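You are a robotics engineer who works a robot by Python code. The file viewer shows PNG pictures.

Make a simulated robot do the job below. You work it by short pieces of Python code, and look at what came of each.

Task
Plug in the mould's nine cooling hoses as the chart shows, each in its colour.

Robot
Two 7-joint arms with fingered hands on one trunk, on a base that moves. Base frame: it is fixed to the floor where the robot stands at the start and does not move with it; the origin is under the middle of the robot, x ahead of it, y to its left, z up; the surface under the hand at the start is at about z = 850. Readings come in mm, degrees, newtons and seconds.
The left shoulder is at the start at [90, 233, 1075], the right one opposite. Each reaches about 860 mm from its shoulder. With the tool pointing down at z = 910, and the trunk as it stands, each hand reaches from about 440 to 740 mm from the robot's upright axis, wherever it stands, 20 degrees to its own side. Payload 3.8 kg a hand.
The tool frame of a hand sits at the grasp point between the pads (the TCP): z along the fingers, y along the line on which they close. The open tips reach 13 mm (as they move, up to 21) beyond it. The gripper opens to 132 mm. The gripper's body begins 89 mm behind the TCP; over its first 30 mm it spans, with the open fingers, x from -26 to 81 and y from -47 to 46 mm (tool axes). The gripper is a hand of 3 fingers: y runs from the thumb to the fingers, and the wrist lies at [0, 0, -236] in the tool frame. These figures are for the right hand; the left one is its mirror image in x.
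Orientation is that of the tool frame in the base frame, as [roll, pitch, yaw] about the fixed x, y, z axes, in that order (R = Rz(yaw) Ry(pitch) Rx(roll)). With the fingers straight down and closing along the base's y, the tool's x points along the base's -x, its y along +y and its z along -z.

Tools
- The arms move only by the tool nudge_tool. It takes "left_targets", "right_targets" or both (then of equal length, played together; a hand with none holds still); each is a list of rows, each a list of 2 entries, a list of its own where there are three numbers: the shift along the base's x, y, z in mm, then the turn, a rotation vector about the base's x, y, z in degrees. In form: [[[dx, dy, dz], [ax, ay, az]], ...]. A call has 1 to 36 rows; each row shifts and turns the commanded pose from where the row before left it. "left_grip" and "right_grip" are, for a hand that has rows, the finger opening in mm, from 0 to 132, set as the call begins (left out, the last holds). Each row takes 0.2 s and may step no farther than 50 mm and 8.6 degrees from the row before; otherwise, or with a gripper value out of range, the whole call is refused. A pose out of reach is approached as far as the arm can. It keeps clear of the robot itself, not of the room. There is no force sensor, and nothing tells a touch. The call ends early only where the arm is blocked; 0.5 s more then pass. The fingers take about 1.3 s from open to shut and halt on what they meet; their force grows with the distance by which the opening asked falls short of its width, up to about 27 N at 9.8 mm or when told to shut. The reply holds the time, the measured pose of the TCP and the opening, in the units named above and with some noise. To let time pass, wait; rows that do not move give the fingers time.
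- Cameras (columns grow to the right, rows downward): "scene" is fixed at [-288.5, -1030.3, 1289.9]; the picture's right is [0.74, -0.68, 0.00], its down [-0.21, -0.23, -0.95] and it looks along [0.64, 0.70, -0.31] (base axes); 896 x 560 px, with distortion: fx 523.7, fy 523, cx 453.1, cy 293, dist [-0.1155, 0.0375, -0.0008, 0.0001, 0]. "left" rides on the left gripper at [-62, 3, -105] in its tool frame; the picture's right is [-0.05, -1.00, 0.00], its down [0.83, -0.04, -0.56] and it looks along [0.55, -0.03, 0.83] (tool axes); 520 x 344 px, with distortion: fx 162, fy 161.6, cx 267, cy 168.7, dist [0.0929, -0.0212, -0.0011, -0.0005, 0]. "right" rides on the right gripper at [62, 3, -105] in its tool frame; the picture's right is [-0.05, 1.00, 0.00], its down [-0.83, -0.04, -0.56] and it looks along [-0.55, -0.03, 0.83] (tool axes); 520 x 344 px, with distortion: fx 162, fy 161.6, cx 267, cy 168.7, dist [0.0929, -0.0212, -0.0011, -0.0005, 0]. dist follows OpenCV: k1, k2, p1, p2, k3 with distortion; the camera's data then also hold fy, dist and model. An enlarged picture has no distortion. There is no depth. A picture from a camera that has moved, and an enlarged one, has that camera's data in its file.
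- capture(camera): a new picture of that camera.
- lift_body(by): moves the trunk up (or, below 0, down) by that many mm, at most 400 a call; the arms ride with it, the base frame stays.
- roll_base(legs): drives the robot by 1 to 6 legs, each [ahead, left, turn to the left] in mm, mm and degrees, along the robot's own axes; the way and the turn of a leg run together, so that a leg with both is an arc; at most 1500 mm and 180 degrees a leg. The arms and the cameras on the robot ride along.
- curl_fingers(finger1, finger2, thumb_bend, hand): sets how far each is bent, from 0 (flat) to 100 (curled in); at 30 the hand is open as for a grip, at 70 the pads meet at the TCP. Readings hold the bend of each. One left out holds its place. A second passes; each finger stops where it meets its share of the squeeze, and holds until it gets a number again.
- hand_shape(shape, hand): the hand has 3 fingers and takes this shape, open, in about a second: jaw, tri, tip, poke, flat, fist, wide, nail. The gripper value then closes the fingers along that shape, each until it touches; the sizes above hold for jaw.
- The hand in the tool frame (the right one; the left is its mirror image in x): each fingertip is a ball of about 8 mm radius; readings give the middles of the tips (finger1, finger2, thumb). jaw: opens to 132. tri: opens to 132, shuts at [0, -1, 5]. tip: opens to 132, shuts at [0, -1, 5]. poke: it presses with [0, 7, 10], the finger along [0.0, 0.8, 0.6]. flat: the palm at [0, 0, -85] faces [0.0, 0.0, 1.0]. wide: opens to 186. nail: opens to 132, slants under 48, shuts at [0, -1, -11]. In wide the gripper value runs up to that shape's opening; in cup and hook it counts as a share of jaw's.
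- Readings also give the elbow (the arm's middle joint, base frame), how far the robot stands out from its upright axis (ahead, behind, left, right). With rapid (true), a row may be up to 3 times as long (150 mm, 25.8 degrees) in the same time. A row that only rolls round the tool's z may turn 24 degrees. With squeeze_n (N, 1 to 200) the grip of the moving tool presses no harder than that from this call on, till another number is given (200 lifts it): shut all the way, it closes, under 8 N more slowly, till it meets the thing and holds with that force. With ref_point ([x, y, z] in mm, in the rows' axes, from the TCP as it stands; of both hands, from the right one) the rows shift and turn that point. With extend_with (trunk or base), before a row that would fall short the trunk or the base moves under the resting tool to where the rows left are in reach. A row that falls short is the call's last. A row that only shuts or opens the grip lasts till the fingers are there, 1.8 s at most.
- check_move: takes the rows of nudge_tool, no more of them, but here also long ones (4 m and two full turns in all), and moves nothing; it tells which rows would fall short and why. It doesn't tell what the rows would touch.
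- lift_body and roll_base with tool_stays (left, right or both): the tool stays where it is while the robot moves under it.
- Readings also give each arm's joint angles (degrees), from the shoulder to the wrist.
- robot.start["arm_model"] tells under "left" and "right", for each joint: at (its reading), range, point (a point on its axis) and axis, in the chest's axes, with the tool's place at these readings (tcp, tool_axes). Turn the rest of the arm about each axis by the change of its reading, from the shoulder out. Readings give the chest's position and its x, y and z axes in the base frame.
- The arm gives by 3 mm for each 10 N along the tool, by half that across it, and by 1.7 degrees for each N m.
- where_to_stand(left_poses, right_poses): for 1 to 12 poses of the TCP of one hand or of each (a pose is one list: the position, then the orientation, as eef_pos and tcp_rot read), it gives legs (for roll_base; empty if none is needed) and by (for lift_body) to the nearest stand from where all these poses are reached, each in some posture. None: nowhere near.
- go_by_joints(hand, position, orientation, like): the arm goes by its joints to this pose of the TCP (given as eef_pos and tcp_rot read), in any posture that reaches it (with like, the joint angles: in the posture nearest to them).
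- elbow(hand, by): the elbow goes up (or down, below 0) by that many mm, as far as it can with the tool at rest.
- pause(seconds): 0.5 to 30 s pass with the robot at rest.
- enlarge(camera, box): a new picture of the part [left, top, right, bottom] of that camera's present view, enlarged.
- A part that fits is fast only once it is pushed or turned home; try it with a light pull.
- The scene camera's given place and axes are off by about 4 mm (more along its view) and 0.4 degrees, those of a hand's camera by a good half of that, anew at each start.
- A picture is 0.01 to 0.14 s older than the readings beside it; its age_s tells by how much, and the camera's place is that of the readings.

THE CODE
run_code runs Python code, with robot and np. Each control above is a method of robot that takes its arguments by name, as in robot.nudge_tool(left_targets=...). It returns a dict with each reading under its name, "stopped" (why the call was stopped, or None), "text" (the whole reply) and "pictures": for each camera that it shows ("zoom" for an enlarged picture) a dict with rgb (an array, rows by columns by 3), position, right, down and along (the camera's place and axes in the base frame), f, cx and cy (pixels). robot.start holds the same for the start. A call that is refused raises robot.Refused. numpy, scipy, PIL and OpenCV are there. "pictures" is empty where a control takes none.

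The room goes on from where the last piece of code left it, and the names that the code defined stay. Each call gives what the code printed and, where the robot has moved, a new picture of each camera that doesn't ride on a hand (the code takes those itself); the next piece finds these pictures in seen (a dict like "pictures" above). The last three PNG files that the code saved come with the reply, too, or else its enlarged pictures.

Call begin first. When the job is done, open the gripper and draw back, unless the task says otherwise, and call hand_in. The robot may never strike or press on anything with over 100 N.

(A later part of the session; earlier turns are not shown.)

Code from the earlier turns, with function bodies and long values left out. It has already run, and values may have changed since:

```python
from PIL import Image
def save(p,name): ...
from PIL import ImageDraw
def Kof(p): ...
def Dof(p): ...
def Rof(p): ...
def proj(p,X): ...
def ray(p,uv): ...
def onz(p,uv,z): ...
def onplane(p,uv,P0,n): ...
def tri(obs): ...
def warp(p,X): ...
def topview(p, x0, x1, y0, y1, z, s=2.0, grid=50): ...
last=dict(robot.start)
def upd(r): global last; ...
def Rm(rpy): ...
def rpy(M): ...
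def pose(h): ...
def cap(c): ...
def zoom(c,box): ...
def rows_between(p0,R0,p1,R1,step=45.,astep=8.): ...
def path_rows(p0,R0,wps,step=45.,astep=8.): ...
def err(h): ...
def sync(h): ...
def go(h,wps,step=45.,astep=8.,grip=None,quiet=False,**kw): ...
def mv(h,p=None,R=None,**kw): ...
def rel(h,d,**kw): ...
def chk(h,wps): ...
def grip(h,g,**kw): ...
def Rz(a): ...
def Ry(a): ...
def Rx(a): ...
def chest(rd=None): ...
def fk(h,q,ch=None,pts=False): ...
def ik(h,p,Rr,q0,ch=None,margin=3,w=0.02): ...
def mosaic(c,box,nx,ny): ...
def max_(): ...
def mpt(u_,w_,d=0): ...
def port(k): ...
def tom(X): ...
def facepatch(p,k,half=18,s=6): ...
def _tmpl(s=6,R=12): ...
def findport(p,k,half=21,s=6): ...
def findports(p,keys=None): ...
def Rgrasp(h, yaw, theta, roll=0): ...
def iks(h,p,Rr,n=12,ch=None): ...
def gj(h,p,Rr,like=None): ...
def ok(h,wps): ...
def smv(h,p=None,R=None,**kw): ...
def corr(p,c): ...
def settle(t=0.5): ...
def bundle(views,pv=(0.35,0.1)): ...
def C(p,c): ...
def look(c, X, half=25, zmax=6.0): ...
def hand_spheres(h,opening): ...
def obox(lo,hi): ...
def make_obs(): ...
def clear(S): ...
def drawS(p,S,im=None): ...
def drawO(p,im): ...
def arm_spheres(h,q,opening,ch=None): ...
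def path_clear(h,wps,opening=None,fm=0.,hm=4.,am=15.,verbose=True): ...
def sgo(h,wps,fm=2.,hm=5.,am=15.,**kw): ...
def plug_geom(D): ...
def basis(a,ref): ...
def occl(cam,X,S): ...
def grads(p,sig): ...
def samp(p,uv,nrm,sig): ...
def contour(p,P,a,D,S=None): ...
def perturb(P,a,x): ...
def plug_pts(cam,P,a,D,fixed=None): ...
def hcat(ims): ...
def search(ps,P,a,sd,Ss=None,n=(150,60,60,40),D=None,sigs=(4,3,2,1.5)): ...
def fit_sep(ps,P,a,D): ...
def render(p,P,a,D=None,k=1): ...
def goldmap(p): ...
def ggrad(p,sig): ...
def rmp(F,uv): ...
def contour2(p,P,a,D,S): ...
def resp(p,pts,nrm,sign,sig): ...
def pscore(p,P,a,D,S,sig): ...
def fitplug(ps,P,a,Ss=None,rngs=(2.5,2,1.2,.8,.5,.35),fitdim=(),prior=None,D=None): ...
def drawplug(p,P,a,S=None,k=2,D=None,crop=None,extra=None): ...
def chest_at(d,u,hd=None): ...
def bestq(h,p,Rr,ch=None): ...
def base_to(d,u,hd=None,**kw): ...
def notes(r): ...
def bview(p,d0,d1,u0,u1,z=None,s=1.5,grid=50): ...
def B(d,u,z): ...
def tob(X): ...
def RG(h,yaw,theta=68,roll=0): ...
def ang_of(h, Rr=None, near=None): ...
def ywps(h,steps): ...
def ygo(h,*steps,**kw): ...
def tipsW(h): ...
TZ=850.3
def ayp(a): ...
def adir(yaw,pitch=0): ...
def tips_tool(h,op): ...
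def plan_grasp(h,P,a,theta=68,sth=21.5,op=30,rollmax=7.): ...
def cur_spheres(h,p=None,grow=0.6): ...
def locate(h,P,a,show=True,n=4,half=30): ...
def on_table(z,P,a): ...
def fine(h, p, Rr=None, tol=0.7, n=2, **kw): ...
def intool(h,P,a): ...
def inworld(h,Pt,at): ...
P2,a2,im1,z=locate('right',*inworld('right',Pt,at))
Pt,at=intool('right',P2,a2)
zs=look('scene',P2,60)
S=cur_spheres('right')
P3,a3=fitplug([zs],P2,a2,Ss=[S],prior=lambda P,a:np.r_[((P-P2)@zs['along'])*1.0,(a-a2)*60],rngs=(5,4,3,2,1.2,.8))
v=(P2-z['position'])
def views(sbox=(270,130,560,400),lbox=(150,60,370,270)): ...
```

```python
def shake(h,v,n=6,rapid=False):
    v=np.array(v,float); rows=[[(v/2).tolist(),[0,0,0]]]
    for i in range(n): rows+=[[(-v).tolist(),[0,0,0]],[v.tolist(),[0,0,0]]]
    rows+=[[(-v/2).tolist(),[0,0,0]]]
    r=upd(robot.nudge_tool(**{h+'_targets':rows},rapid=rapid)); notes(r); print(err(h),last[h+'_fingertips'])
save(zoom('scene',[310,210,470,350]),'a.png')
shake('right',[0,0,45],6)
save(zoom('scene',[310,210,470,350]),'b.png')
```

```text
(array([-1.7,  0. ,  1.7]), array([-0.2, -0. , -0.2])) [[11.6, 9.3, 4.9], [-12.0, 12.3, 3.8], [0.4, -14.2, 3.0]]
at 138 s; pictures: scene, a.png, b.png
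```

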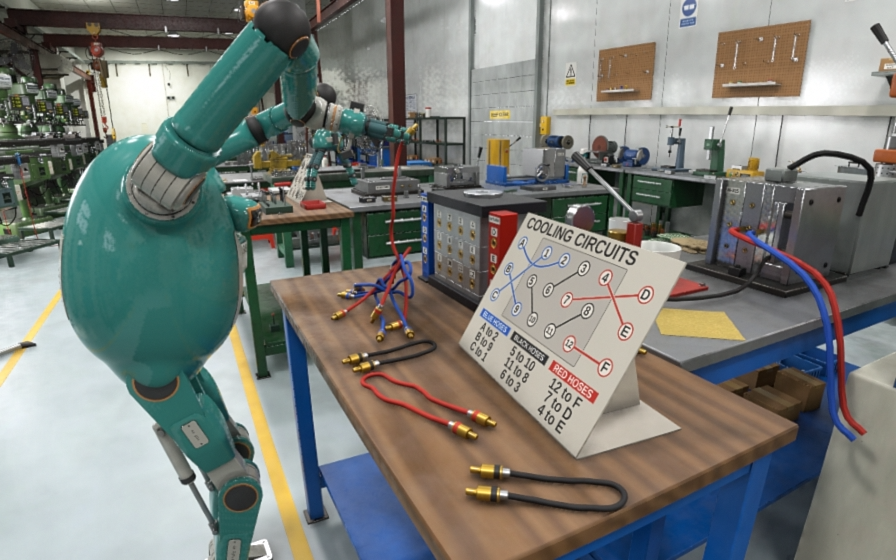

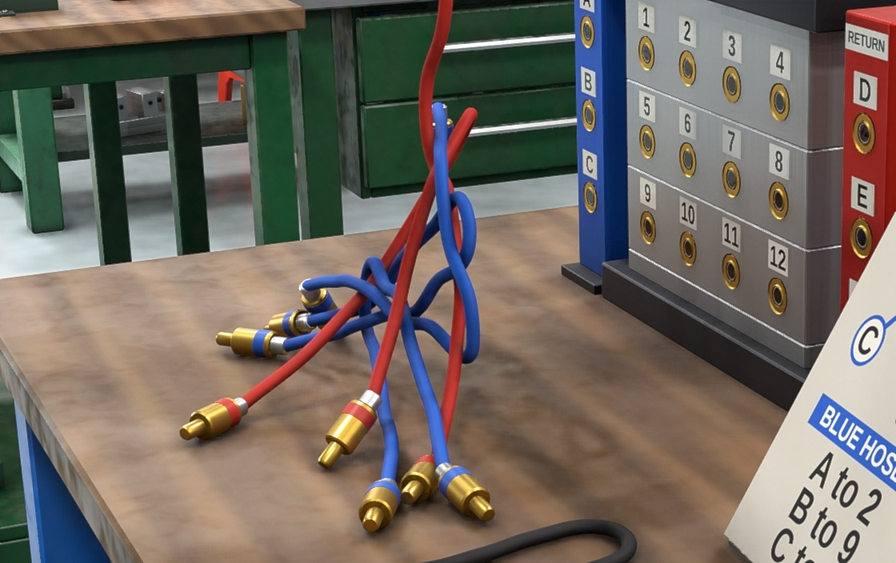

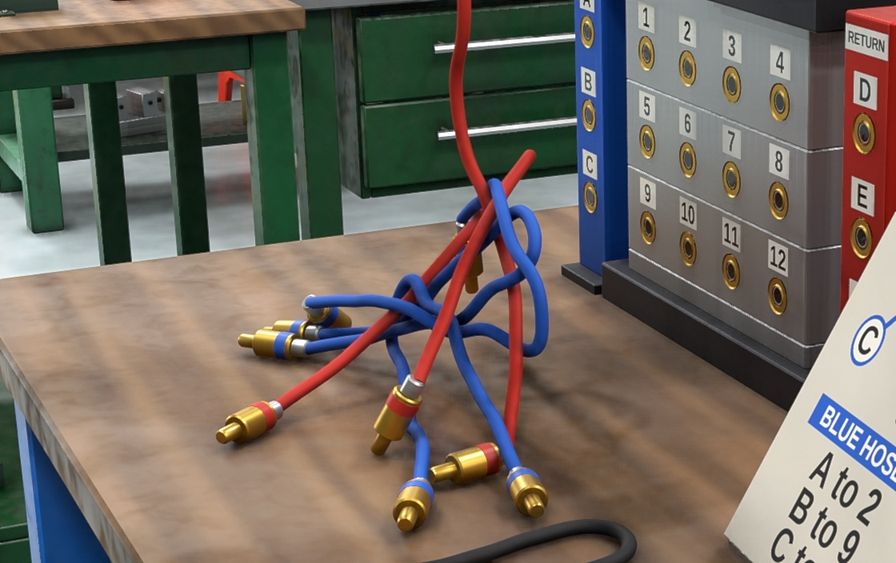

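```python
ims=[]
for i,zz in enumerate([1290,1325,1360]):
    ygo('right',(B(-130,-10,zz),(-10,10)),step=15,quiet=True)
    shake('right',[0,0,48],7)
    ims.append(Image.fromarray(zoom('scene',[310,210,470,350])['rgb'][:,150:750]))
hcat(ims).save('a.png')
```

```text
(array([-1.6, -0.2,  0.4]), array([-0.1,  0.1, -0.2])) [[11.6, 9.3, 4.9], [-12.0, 12.3, 3.8], [0.4, -14.2, 3.0]]
(array([-0.7, -0.1,  1. ]), array([-0.1,  0.1, -0.1])) [[11.6, 9.3, 4.9], [-12.0, 12.3, 3.8], [0.4, -14.2, 3.0]]
(array([ 0.6, -1.5, -1.1]), array([-0.2, -0. , -0.2])) [[11.6, 9.3, 4.9], [-12.0, 12.3, 3.8], [0.4, -14.2, 3.0]]
at 160 s; pictures: scene, a.png
```

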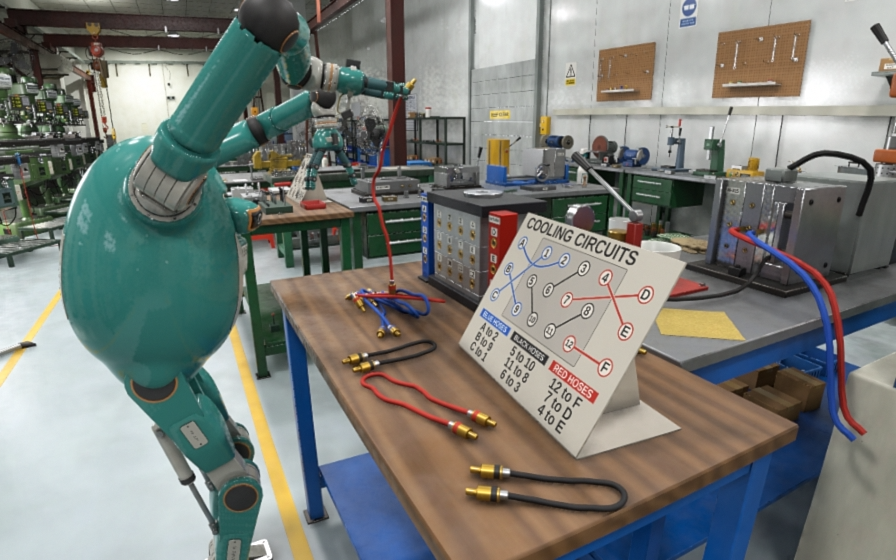

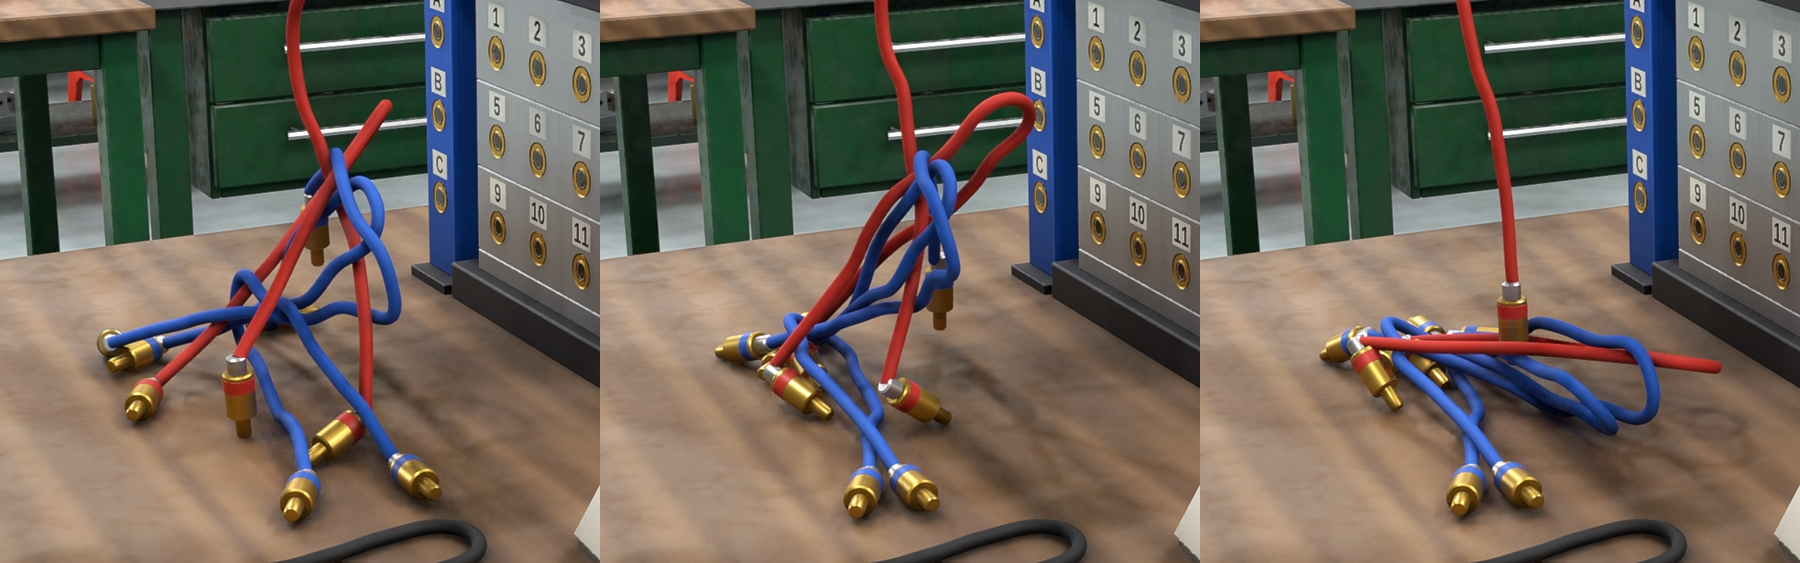

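```python
ygo('right',(B(-130,-10,1400),(-10,10)),step=15)
Lm=C(mosaic('left',[150,80,370,280],2,2),'left'); bview(Lm,-420,20,-420,380,s=1.5).save('a.png')
print(last['right_elbow'],last['left_elbow'])
```

```text
right [ 466.8  -36.9 1400.2] [-179.3   79.9  155.7] e [ 2.3 -1.4  0.2] [-0.1  0.1 -0.1] open 12.4 q [151.6, 62.6, -100.6, 115.6, 59.4, -81.7, 5.5]
[79.7, -181.7, 1455.2] [368.7, 589.9, 1277.8]
at 164 s; pictures: scene, a.png
```

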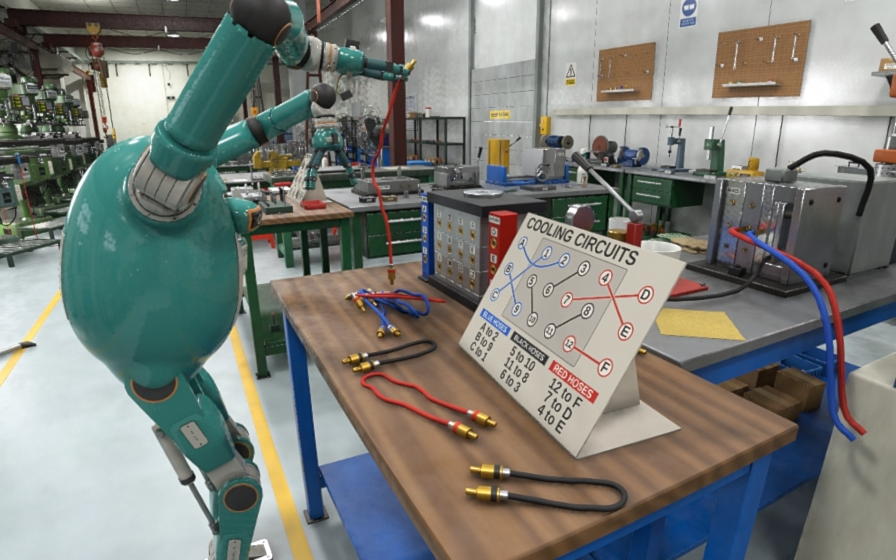

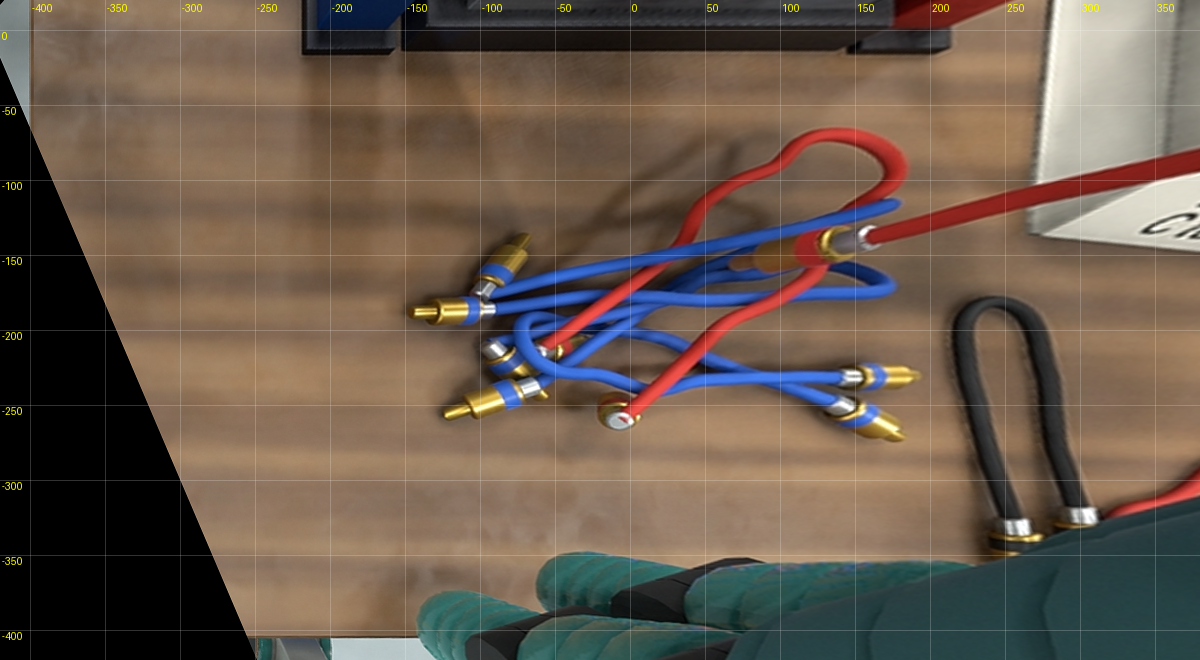

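```python
st=[(B(-130,-10,1440),None),(B(-170,250,1440),(-20,15)),(B(-215,640,1410),(-45,25))]
ygo('right',*st,step=30)
save(zoom('scene',[330,200,700,520]),'a.png')
```

```text
right [ 215.  -643.8 1409.9] [-179.5   65.   120.7] e [-0.  -2.1 -0.1] [-0.1  0.2  0.2] open 12.3 q [129.9, 105.1, -86.2, 62.2, 65.2, -68.4, -67.6]
at 171 s; pictures: scene, a.png
```

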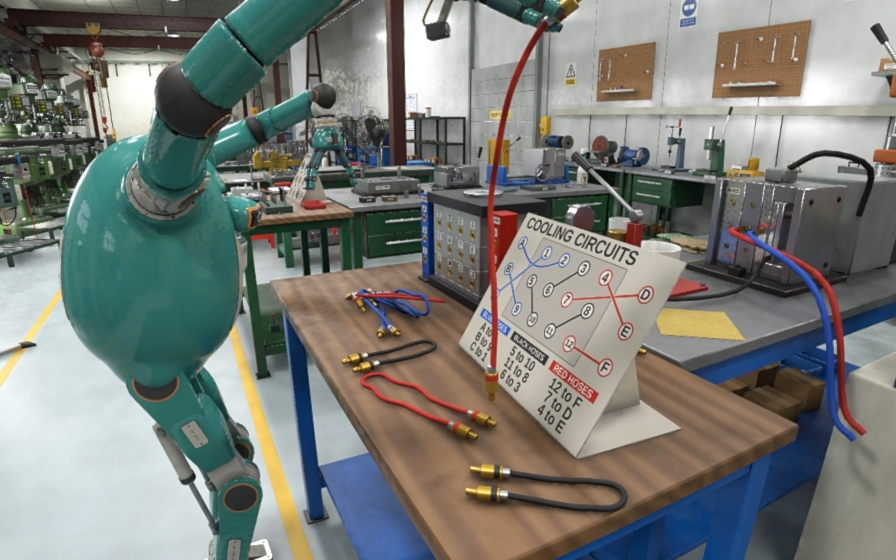

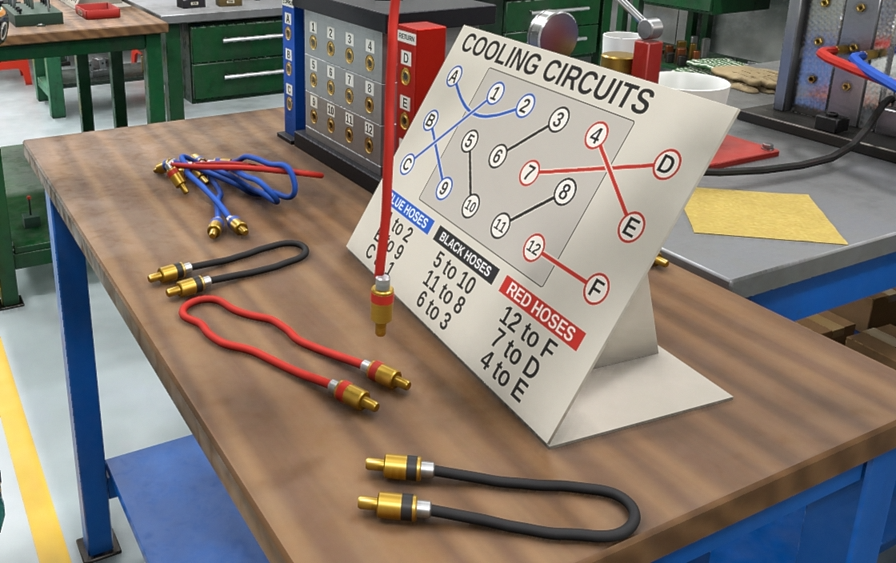

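```python
st=[(B(-175,710,1400),None),(B(-175,710,1345),None),(B(-185,640,1280),(-25,30)),(B(-205,480,1100),(30,50)),(B(-215,345,920),(80,66))]
ygo('right',*st,step=20)
save(zoom('scene',[330,200,700,520]),'a.png')
```

```text
CHK right hand would fall short: row 1 (row 1: the arm is stretched; short by 4.0 mm and 0.0 degrees; another posture of the arm reaches the last pose; with extend_with the robot looks for a place from which the rows are in reach)
at 175 s; pictures: scene, a.png
```

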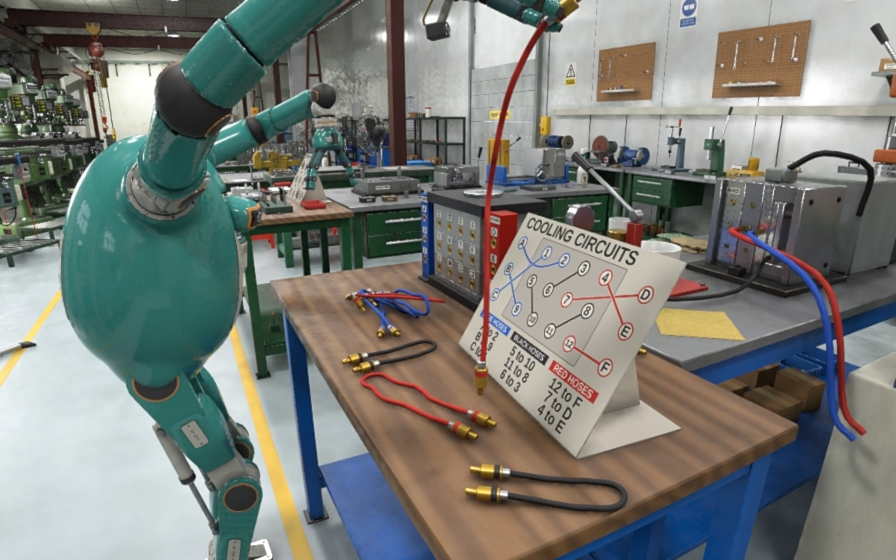

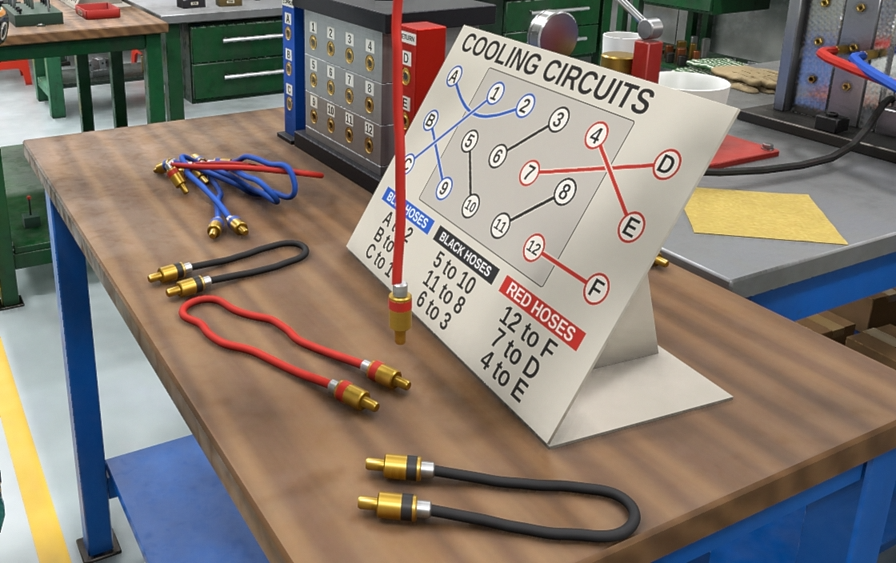

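```python
st=[(B(-180,685,1375),None),(B(-180,685,1340),None),(B(-185,620,1280),(-25,30)),(B(-205,470,1100),(30,50)),(B(-215,335,930),(80,66))]
ygo('right',*st,step=20)
save(zoom('scene',[330,200,700,520]),'a.png')
```

```text
right [ 293.5 -347.7  930.9] [-179.7   24.2 -114.7] e [-0.1 -0.7  0.9] [ 0.1 -0.3  0.1] open 12.3 q [43.2, 88.6, -40.4, 79.3, 117.0, -78.3, -172.7]
at 188 s; pictures: scene, a.png
```

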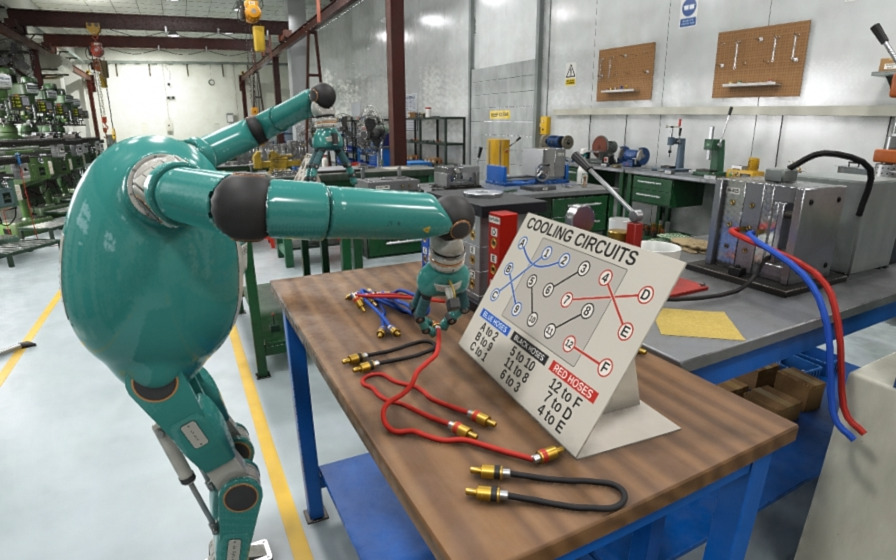

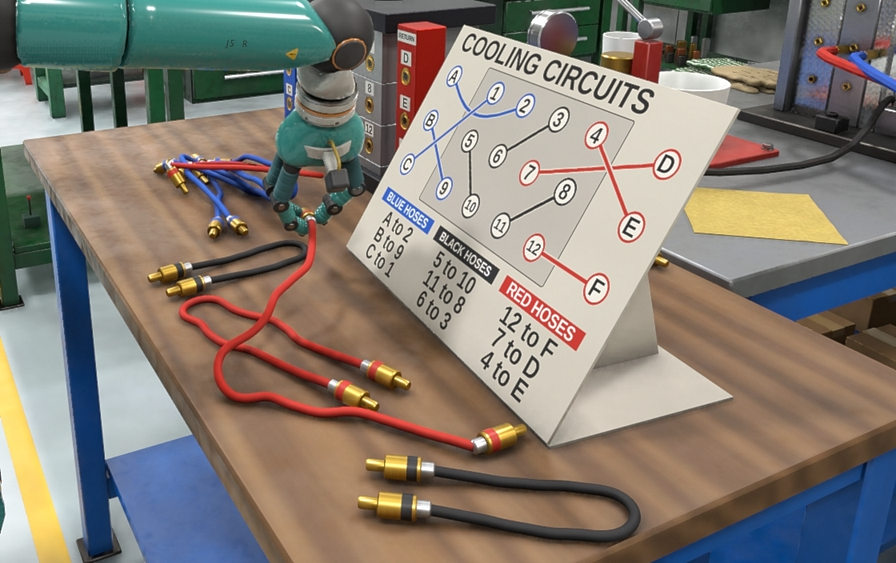

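```python
ygo('right',(B(-215,325,871),(70,70)),step=15,fm=0)
grip('right',34)
ygo('right',(B(-215,325,950),None),(B(-230,200,1060),(30,95)))
ygo('right',(B(-170,0,1020),(0,110)),grip=110)
Rm_=C(mosaic('right',[140,40,400,260],2,2),'right'); bview(Rm_,-330,-20,-220,230,z=TZ+12,s=2.6).save('a.png')
```

```text
right [ 295.2 -337.3  870.9] [-179.9   20.3 -124.7] e [-0.9  0.1 -0.1] [ 0.2 -0.2  0.2] open 11.5 q [38.8, 87.1, -43.0, 85.6, 109.9, -67.0, -158.9]
right open 35.0 [[12.7, 26.5, 5.1], [-12.5, 25.3, 4.9], [-0.4, -26.9, 4.3]]
right [ 314.1 -215.3 1060.1] [-179.7   -5.3 -164.8] e [ 0.3 -2.6  0.1] [-0.4  0.2  0.1] open 34.2 q [76.9, 78.6, -49.9, 102.7, 99.3, -107.3, -77.3]
right [ 424.3  -37.9 1020.2] [-179.9  -19.7  165.1] e [ 1.  -3.   0.2] [-0.2 -0.3  0.1] open 108.9 q [97.0, 43.5, -75.1, 70.2, 110.9, -104.7, -41.4]
at 194 s; pictures: scene, a.png
```

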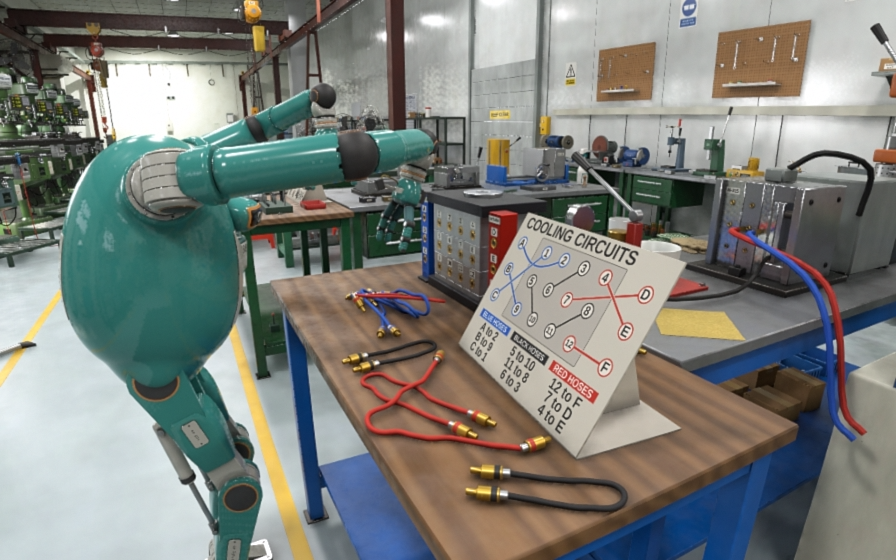

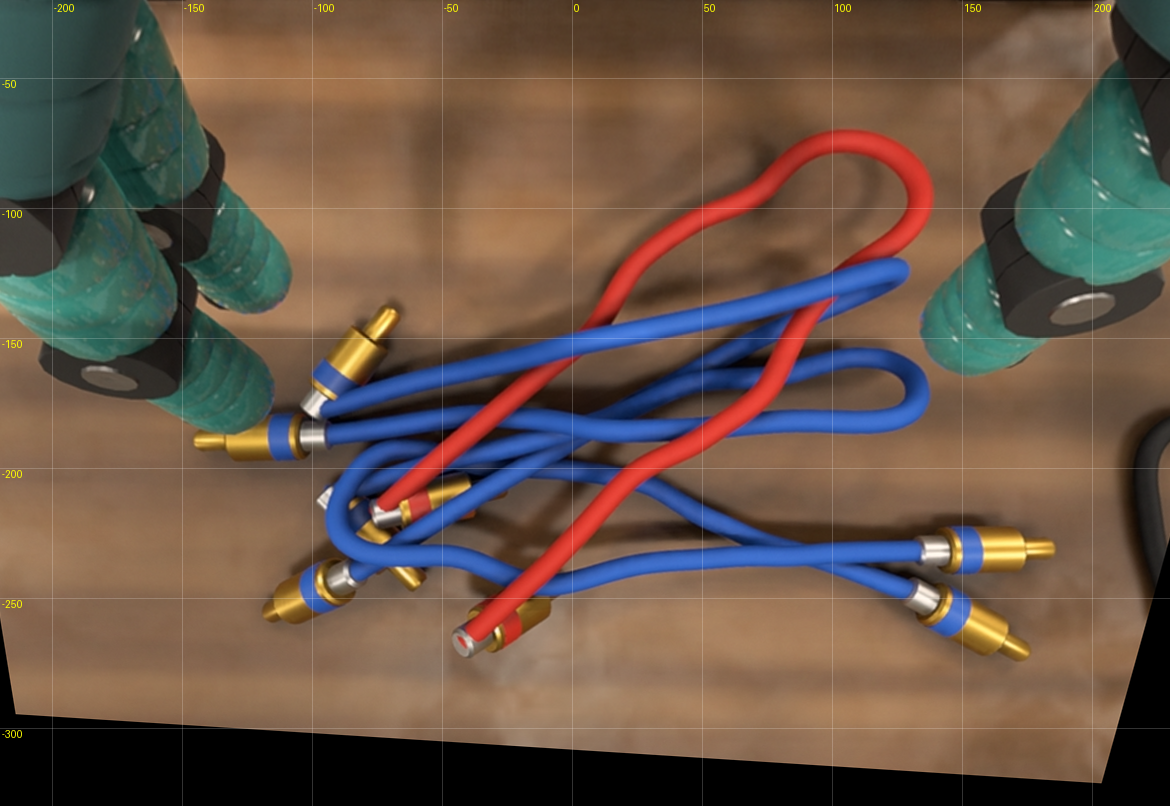

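```python
def hosemask(p,col):
    im=p['rgb'].astype(np.float32); r,g,b=im[...,0],im[...,1],im[...,2]; s=im.sum(-1)+20
    if col=='blue': return (((b-r)/s>0.2)&((b-g)/s>0.12)).astype(np.float32)
    if col=='red': return ((r-g)/s>0.3).astype(np.float32)
    return ((s<240)&(np.abs(r-b)/s<0.06)).astype(np.float32)
def raycheck(p,X,others,k=2.0,half=60):
    # draw the ray through X (as seen by p) in the other pictures, ticks each 10 mm of height
    uv=proj(p,X); zs=np.arange(850,931,10); pts=np.array([onz(p,uv,z) for z in zs]); ims=[]
    for q in others:
        c=proj(q,pts[3]); s=q['f']/((pts[3]-q['position'])@q['along']); r=half*s; kk=250/r
        im=Image.fromarray(q['rgb']).crop([int(c[0]-r),int(c[1]-r),int(c[0]+r),int(c[1]+r)]).resize((500,500),Image.LANCZOS); d=ImageDraw.Draw(im)
        for z,u in zip(zs,proj(q,pts)):
            x,y=(u-[int(c[0]-r),int(c[1]-r)])*kk; d.ellipse([x-2,y-2,x+2,y+2],fill=(0,255,0)); d.text((x+4,y-4),str(z),fill=(255,255,0))
        ims.append(im)
    return hcat(ims),pts
Lm=C(zoom('left',[220,120,330,240]),'left'); Sz=C(zoom('scene',[330,265,460,345]),'scene')
im,pts=raycheck(Rm_,B(-162,-48,TZ+12),[Lm,Sz]); im.save('a.png'); print([tob(x) for x in pts])
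```

```text
[array([-160.7,  -50. ,  850. ]), array([-161.8,  -48.4,  860. ]), array([-162.8,  -46.7,  870. ]), array([-163.8,  -45.1,  880. ]), array([-164.9,  -43.4,  890. ]), array([-165.9,  -41.8,  900. ]), array([-166.9,  -40.1,  910. ]), array([-168. ,  -38.4,  920. ]), array([-169. ,  -36.8,  930. ])]
at 194 s; pictures: a.png
```

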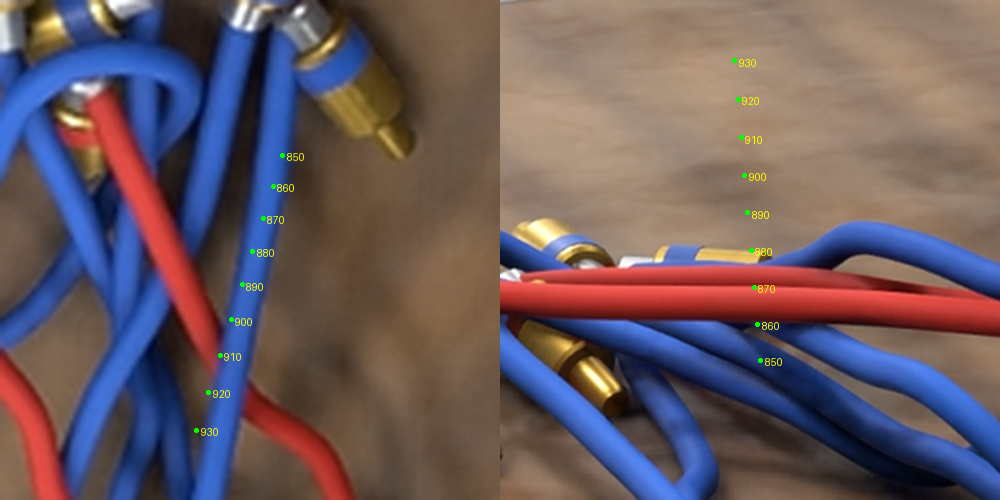

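```python
im,pts=raycheck(Rm_,B(-141,52,TZ+12),[Lm,Sz]); im.save('a.png'); print([tob(x) for x in pts])
```

```text
[array([-138.8,   54.4,  850. ]), array([-140.6,   52.5,  860. ]), array([-142.4,   50.5,  870. ]), array([-144.2,   48.5,  880. ]), array([-146. ,   46.5,  890. ]), array([-147.8,   44.5,  900. ]), array([-149.6,   42.5,  910. ]), array([-151.4,   40.5,  920. ]), array([-153.2,   38.5,  930. ])]
at 194 s; pictures: a.png
```

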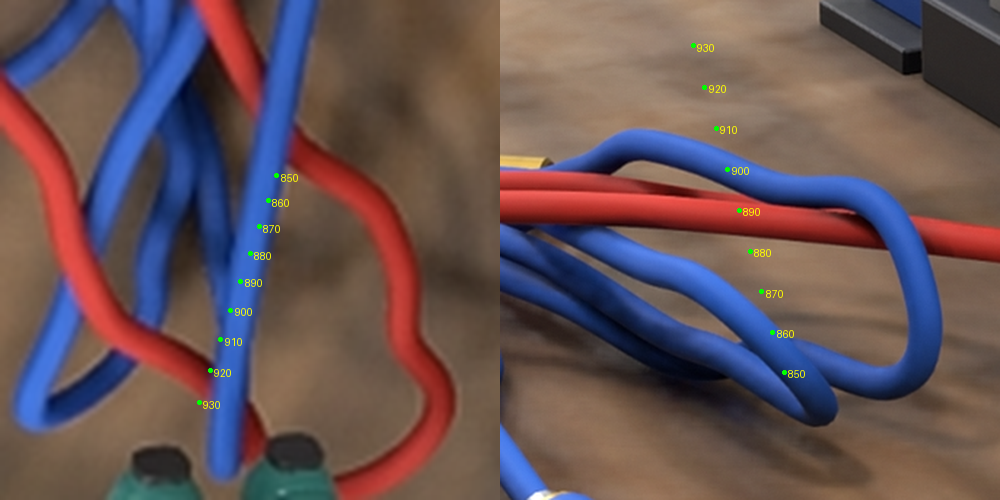

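```python
X=B(-147.5,44,902)
ygo('right',(X+[0,0,50],(-77,90)),grip=28)
ygo('right',(X+[0,0,15],None)); fine('right',X,step=10)
z1=look('right',X-[0,0,4],35)
grip('right',0,squeeze_n=12)
ygo('right',(X+[0,0,70],None),step=15)
z2=look('right',pose('right')[0],35)
hcat([Image.fromarray(z1['rgb']).rotate(180),Image.fromarray(z2['rgb']).rotate(180)]).save('a.png')
views((300,210,480,350)).save('b.png')
```

```text
right [433.2 -82.4 951.3] [-180.     0.2   88.1] e [-0.5  0.8 -0.7] [-0.2  0.   0. ] open 28.9 q [93.6, 55.9, -82.7, 91.5, 96.8, -81.2, 40.7]
right [433.9 -84.1 917.6] [-179.9    0.3   88.3] e [ 0.2 -0.9  0.6] [-0.3  0.1  0.2] open 28.9 q [90.4, 54.6, -83.5, 90.7, 94.1, -78.4, 40.5]
right open 0.0 [[11.9, 7.1, 6.7], [-12.5, 4.7, 7.3], [-0.1, -16.8, 5.1]]
right [432.8 -83.  970.6] [-179.9    0.2   88.3] e [-0.9  0.2 -1.4] [-0.2  0.1  0.2] open 0.0 q [95.3, 56.8, -81.6, 91.7, 98.1, -83.2, 40.4]
at 204 s; pictures: scene, a.png, b.png
```

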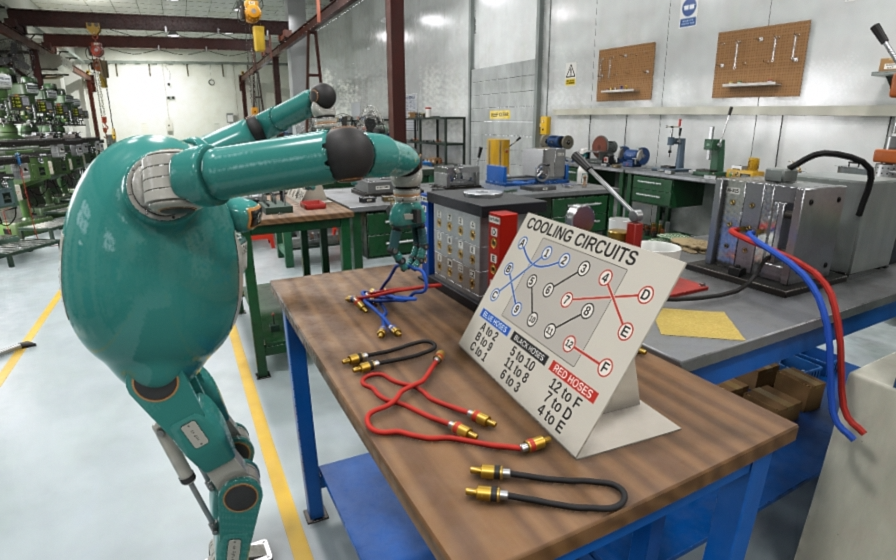

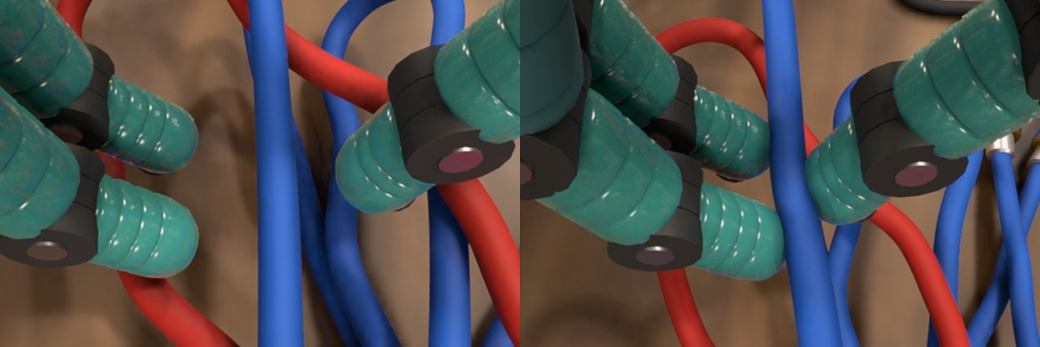

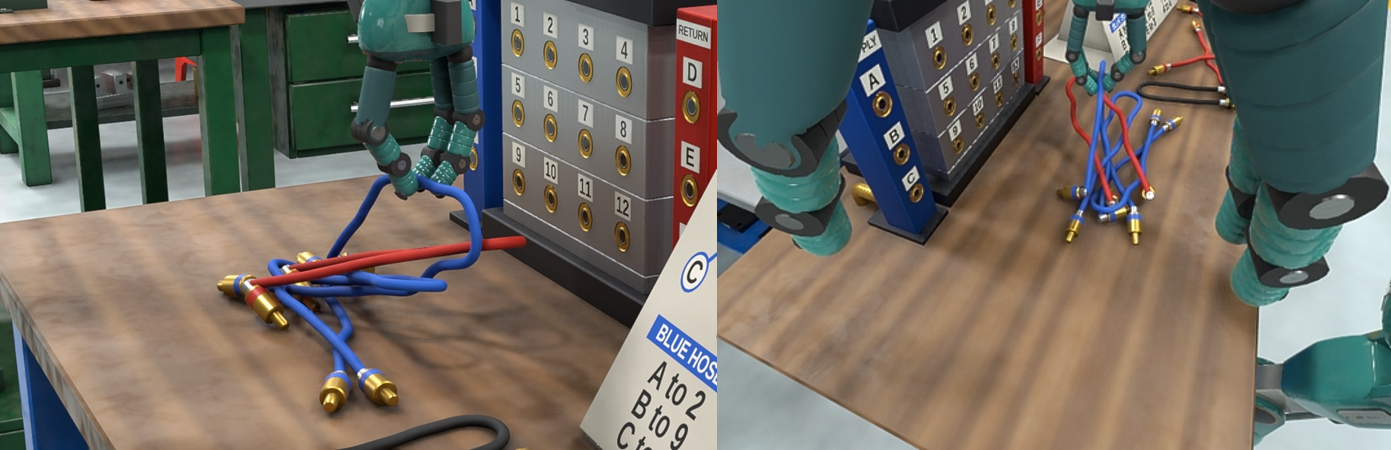

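```python
ims=[]
for i,zz in enumerate([1050,1120,1180]):
    ygo('right',(B(-165,50,zz),(-60,85-10*i)),step=15,quiet=True)
    if i>0: shake('right',[0,0,45],5)
    ims.append(Image.fromarray(zoom('scene',[300,170,490,350])['rgb'][:,150:750]))
hcat(ims).save('a.png')
```

```text
(array([ 0. , -1.2, -2.3]), array([-0.1, -0. ,  0.2])) [[12.2, 6.5, 6.5], [-11.2, 7.8, 6.0], [-0.9, -12.8, 5.0]]
(array([ 0.9, -1.2, -2.2]), array([-0.2,  0. ,  0.1])) [[12.2, 6.5, 6.5], [-11.2, 7.8, 6.0], [-0.9, -12.8, 5.0]]
at 219 s; pictures: scene, a.png
```

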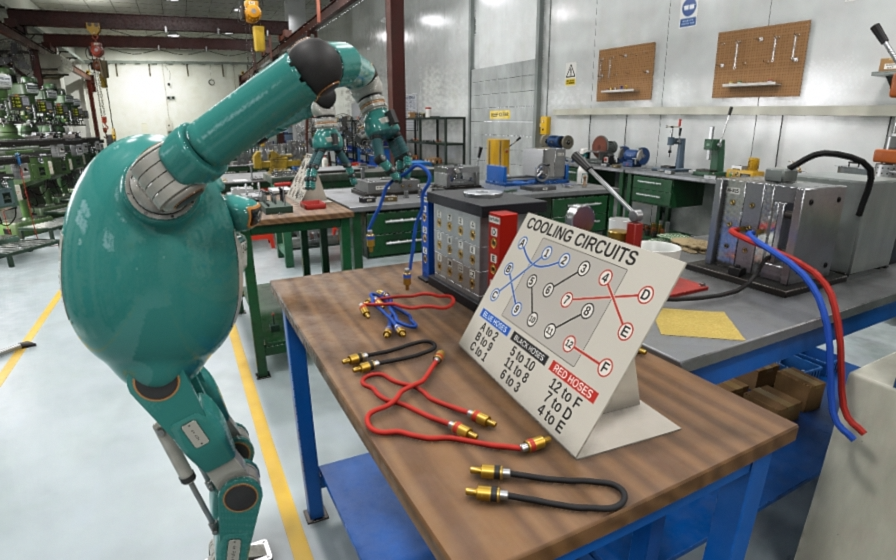

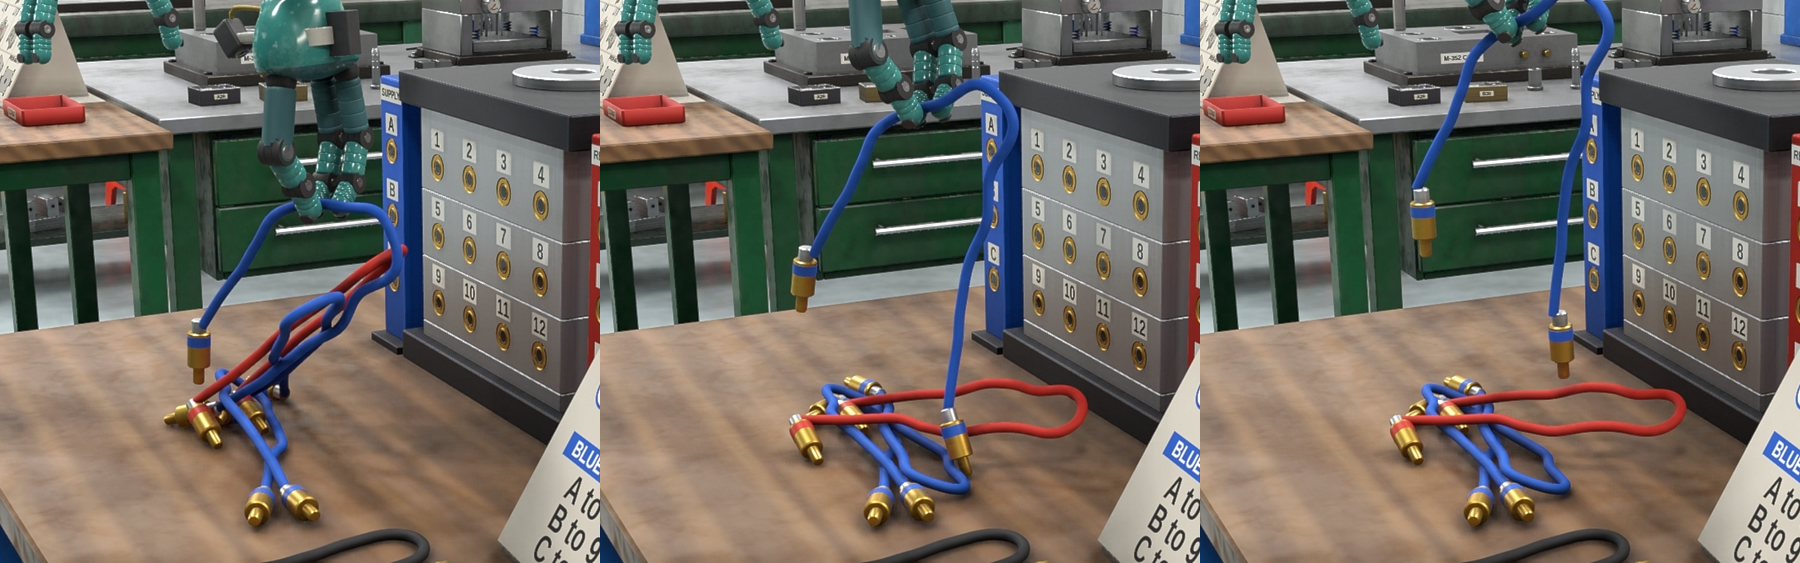

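```python
ygo('left',(B(-230,-600,1130),(-75,85)))
ygo('right',(B(-165,50,1215),None),(B(-110,-200,1215),(-45,65)),(B(-70,-330,1200),(-50,65)),step=25)
views((240,150,470,350),(150,100,370,300)).save('a.png')
```

```text
left [ 520.6  561.5 1128.2] [179.9  -5.1 -89.9] e [ 0.8  1.2 -1.8] [-0.1  0.1  0. ] open 131.8 q [83.4, 97.1, -56.2, 89.0, 109.0, -103.0, -147.8]
CHK right hand would fall short: row 3 (row 3: the arm is stretched; short by 123.0 mm and 4.0 degrees; no clear posture reaches the last pose from here; it does with the base 141.0 mm ahead and 141.0 to the left; with extend_with the robot looks for a place from which the rows are in reach)
at 227 s; pictures: scene, a.png
```

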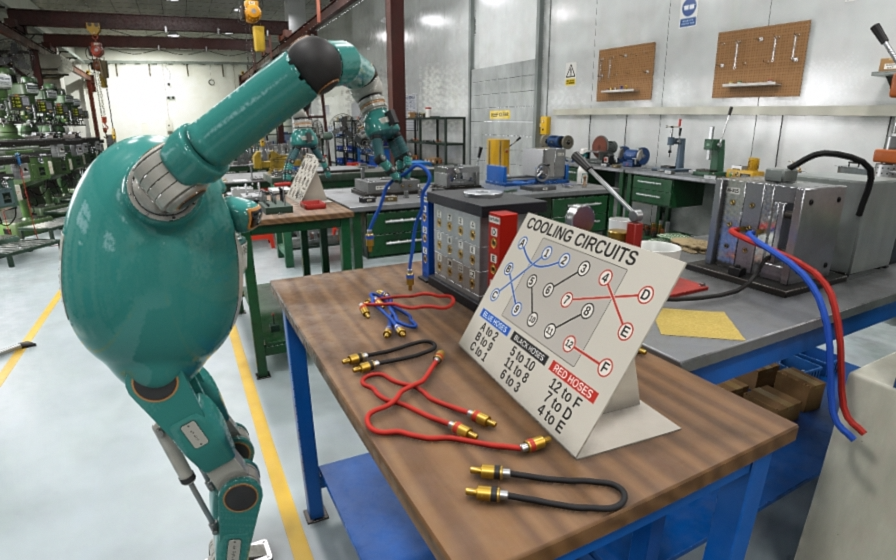

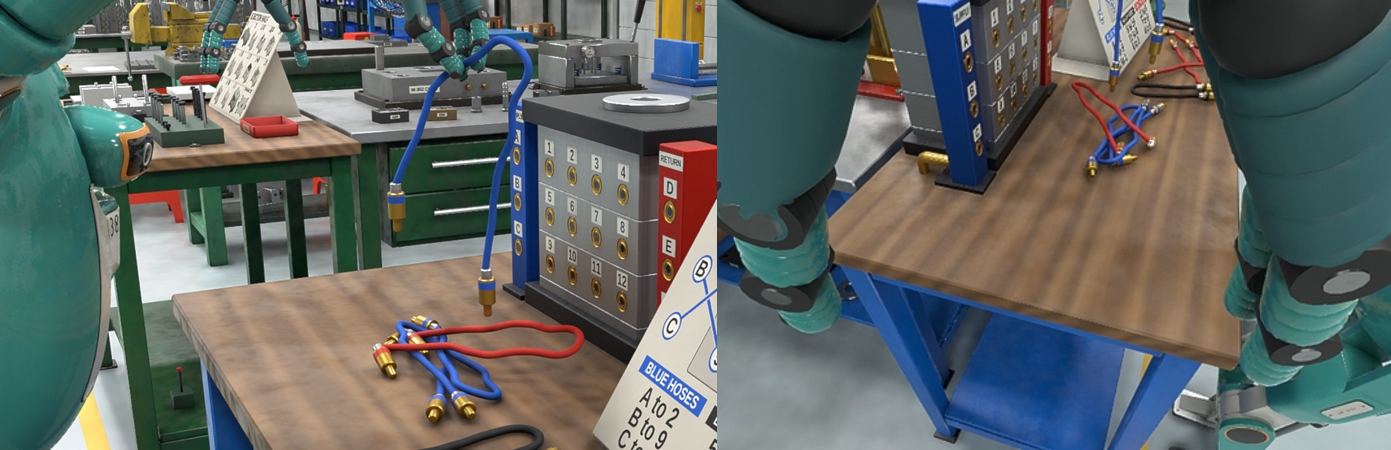

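```python
ygo('right',(B(-180,20,1225),(-80,75)),step=25)
base_to(-665,-360)
print(tob(pose('right')[0]))
ygo('right',(B(-90,-300,1200),(-85,80)),step=20)
settle(2)
a=C(cap('scene'),'scene'); 
ygo('left',(B(-250,-640,1130),(-75,85)))
views((240,150,470,350),(150,60,370,260)).save('a.png')
```

```text
right [ 406.9  -51.6 1222.9] [179.9  15.   85.2] e [-1.6  0.1 -2.1] [-0.  -0.1  0.1] open 0.0 q [132.6, 50.8, -94.6, 80.5, 116.2, -105.6, 42.1]
STOPPED: stopped in leg 1: the robot was blocked (the scanner: something stands in the base's way); the commanded pose is now the measured one
NOTE ["stopped in leg 1: the robot was blocked (the scanner: something stands in the base's way); the commanded pose is now the measured one"]
base [-655.6 -249.6] -15.6 [515.0, 280.0, 599.0, 399.0]
[-192.4  -92.  1223.5]
CHK right hand would fall short: row 1 (row 1: the arm is stretched; short by 61.0 mm and 1.0 degrees; no clear posture reaches the last pose from here; it does with the base 71.0 mm ahead and 71.0 to the left; it does with the tool turned by [17.0, -24.0, 4.0] degrees about the base axes; with extend_with the robot looks for a place from which the rows are in reach)
left [ 509.8  602.4 1129.6] [179.9  -4.9 -89.8] e [-1.  -1.7 -0.4] [0.1 0.1 0.1] open 131.8 q [84.5, 94.1, -53.9, 100.3, 110.9, -102.0, -133.1]
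at 239 s; pictures: scene, a.png
```

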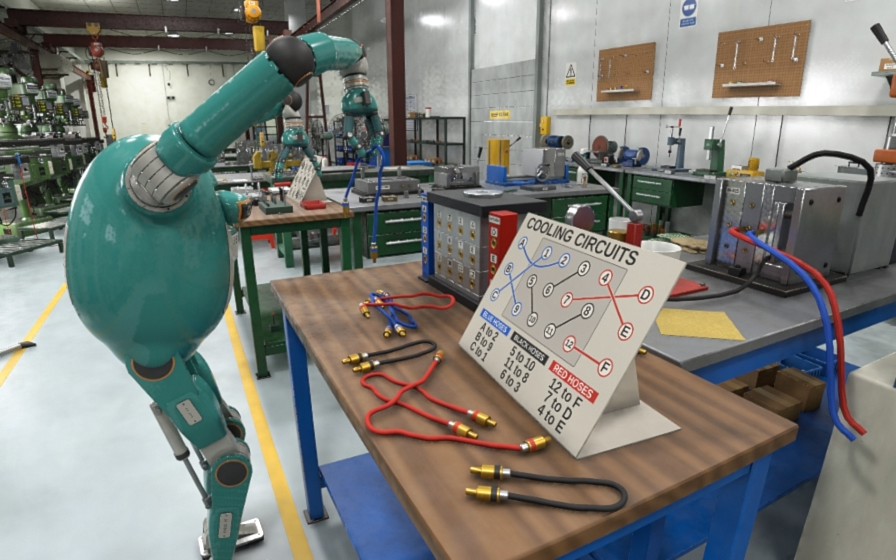

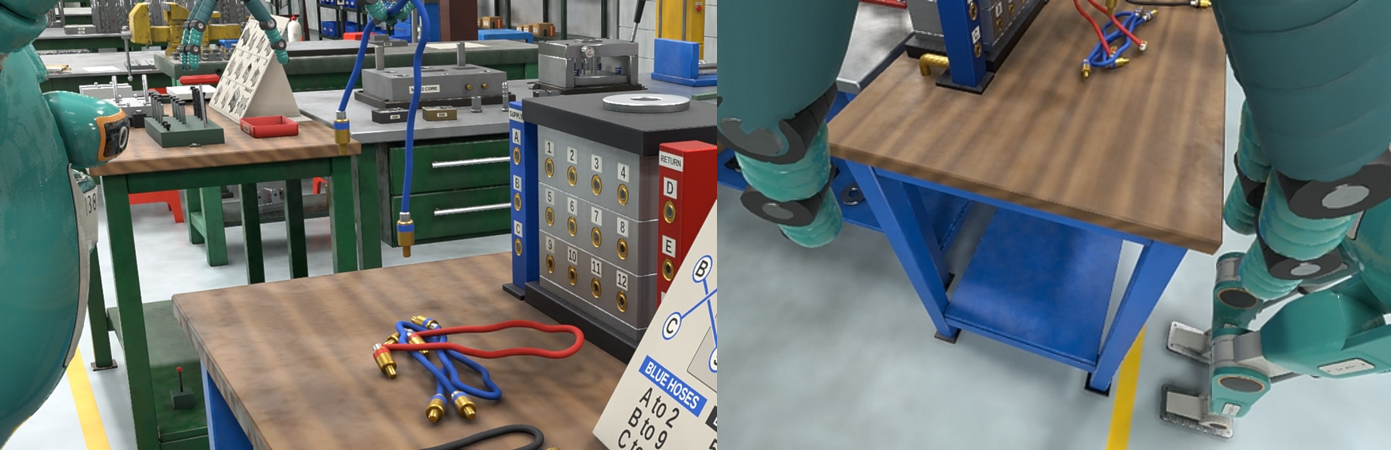

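```python
ygo('right',(B(-110,-285,1200),(-85,85,25)),step=20)
settle(2)
Lq=C(cap('left'),'left'); Sq=C(zoom('scene',[240,150,470,350]),'scene')
hcat([Image.fromarray(Sq['rgb']),Image.fromarray(Lq['rgb'][::-1,::-1]).resize((850,562))]).save('a.png')
```

```text
right [ 557.7  226.1 1201.1] [155.1   4.5  77.7] e [3.1 1.1 1.1] [ 0.1  0.2 -0.3] open 0.0 q [131.5, 28.7, -92.5, 67.4, 104.2, -82.6, 60.3]
at 245 s; pictures: scene, a.png
```

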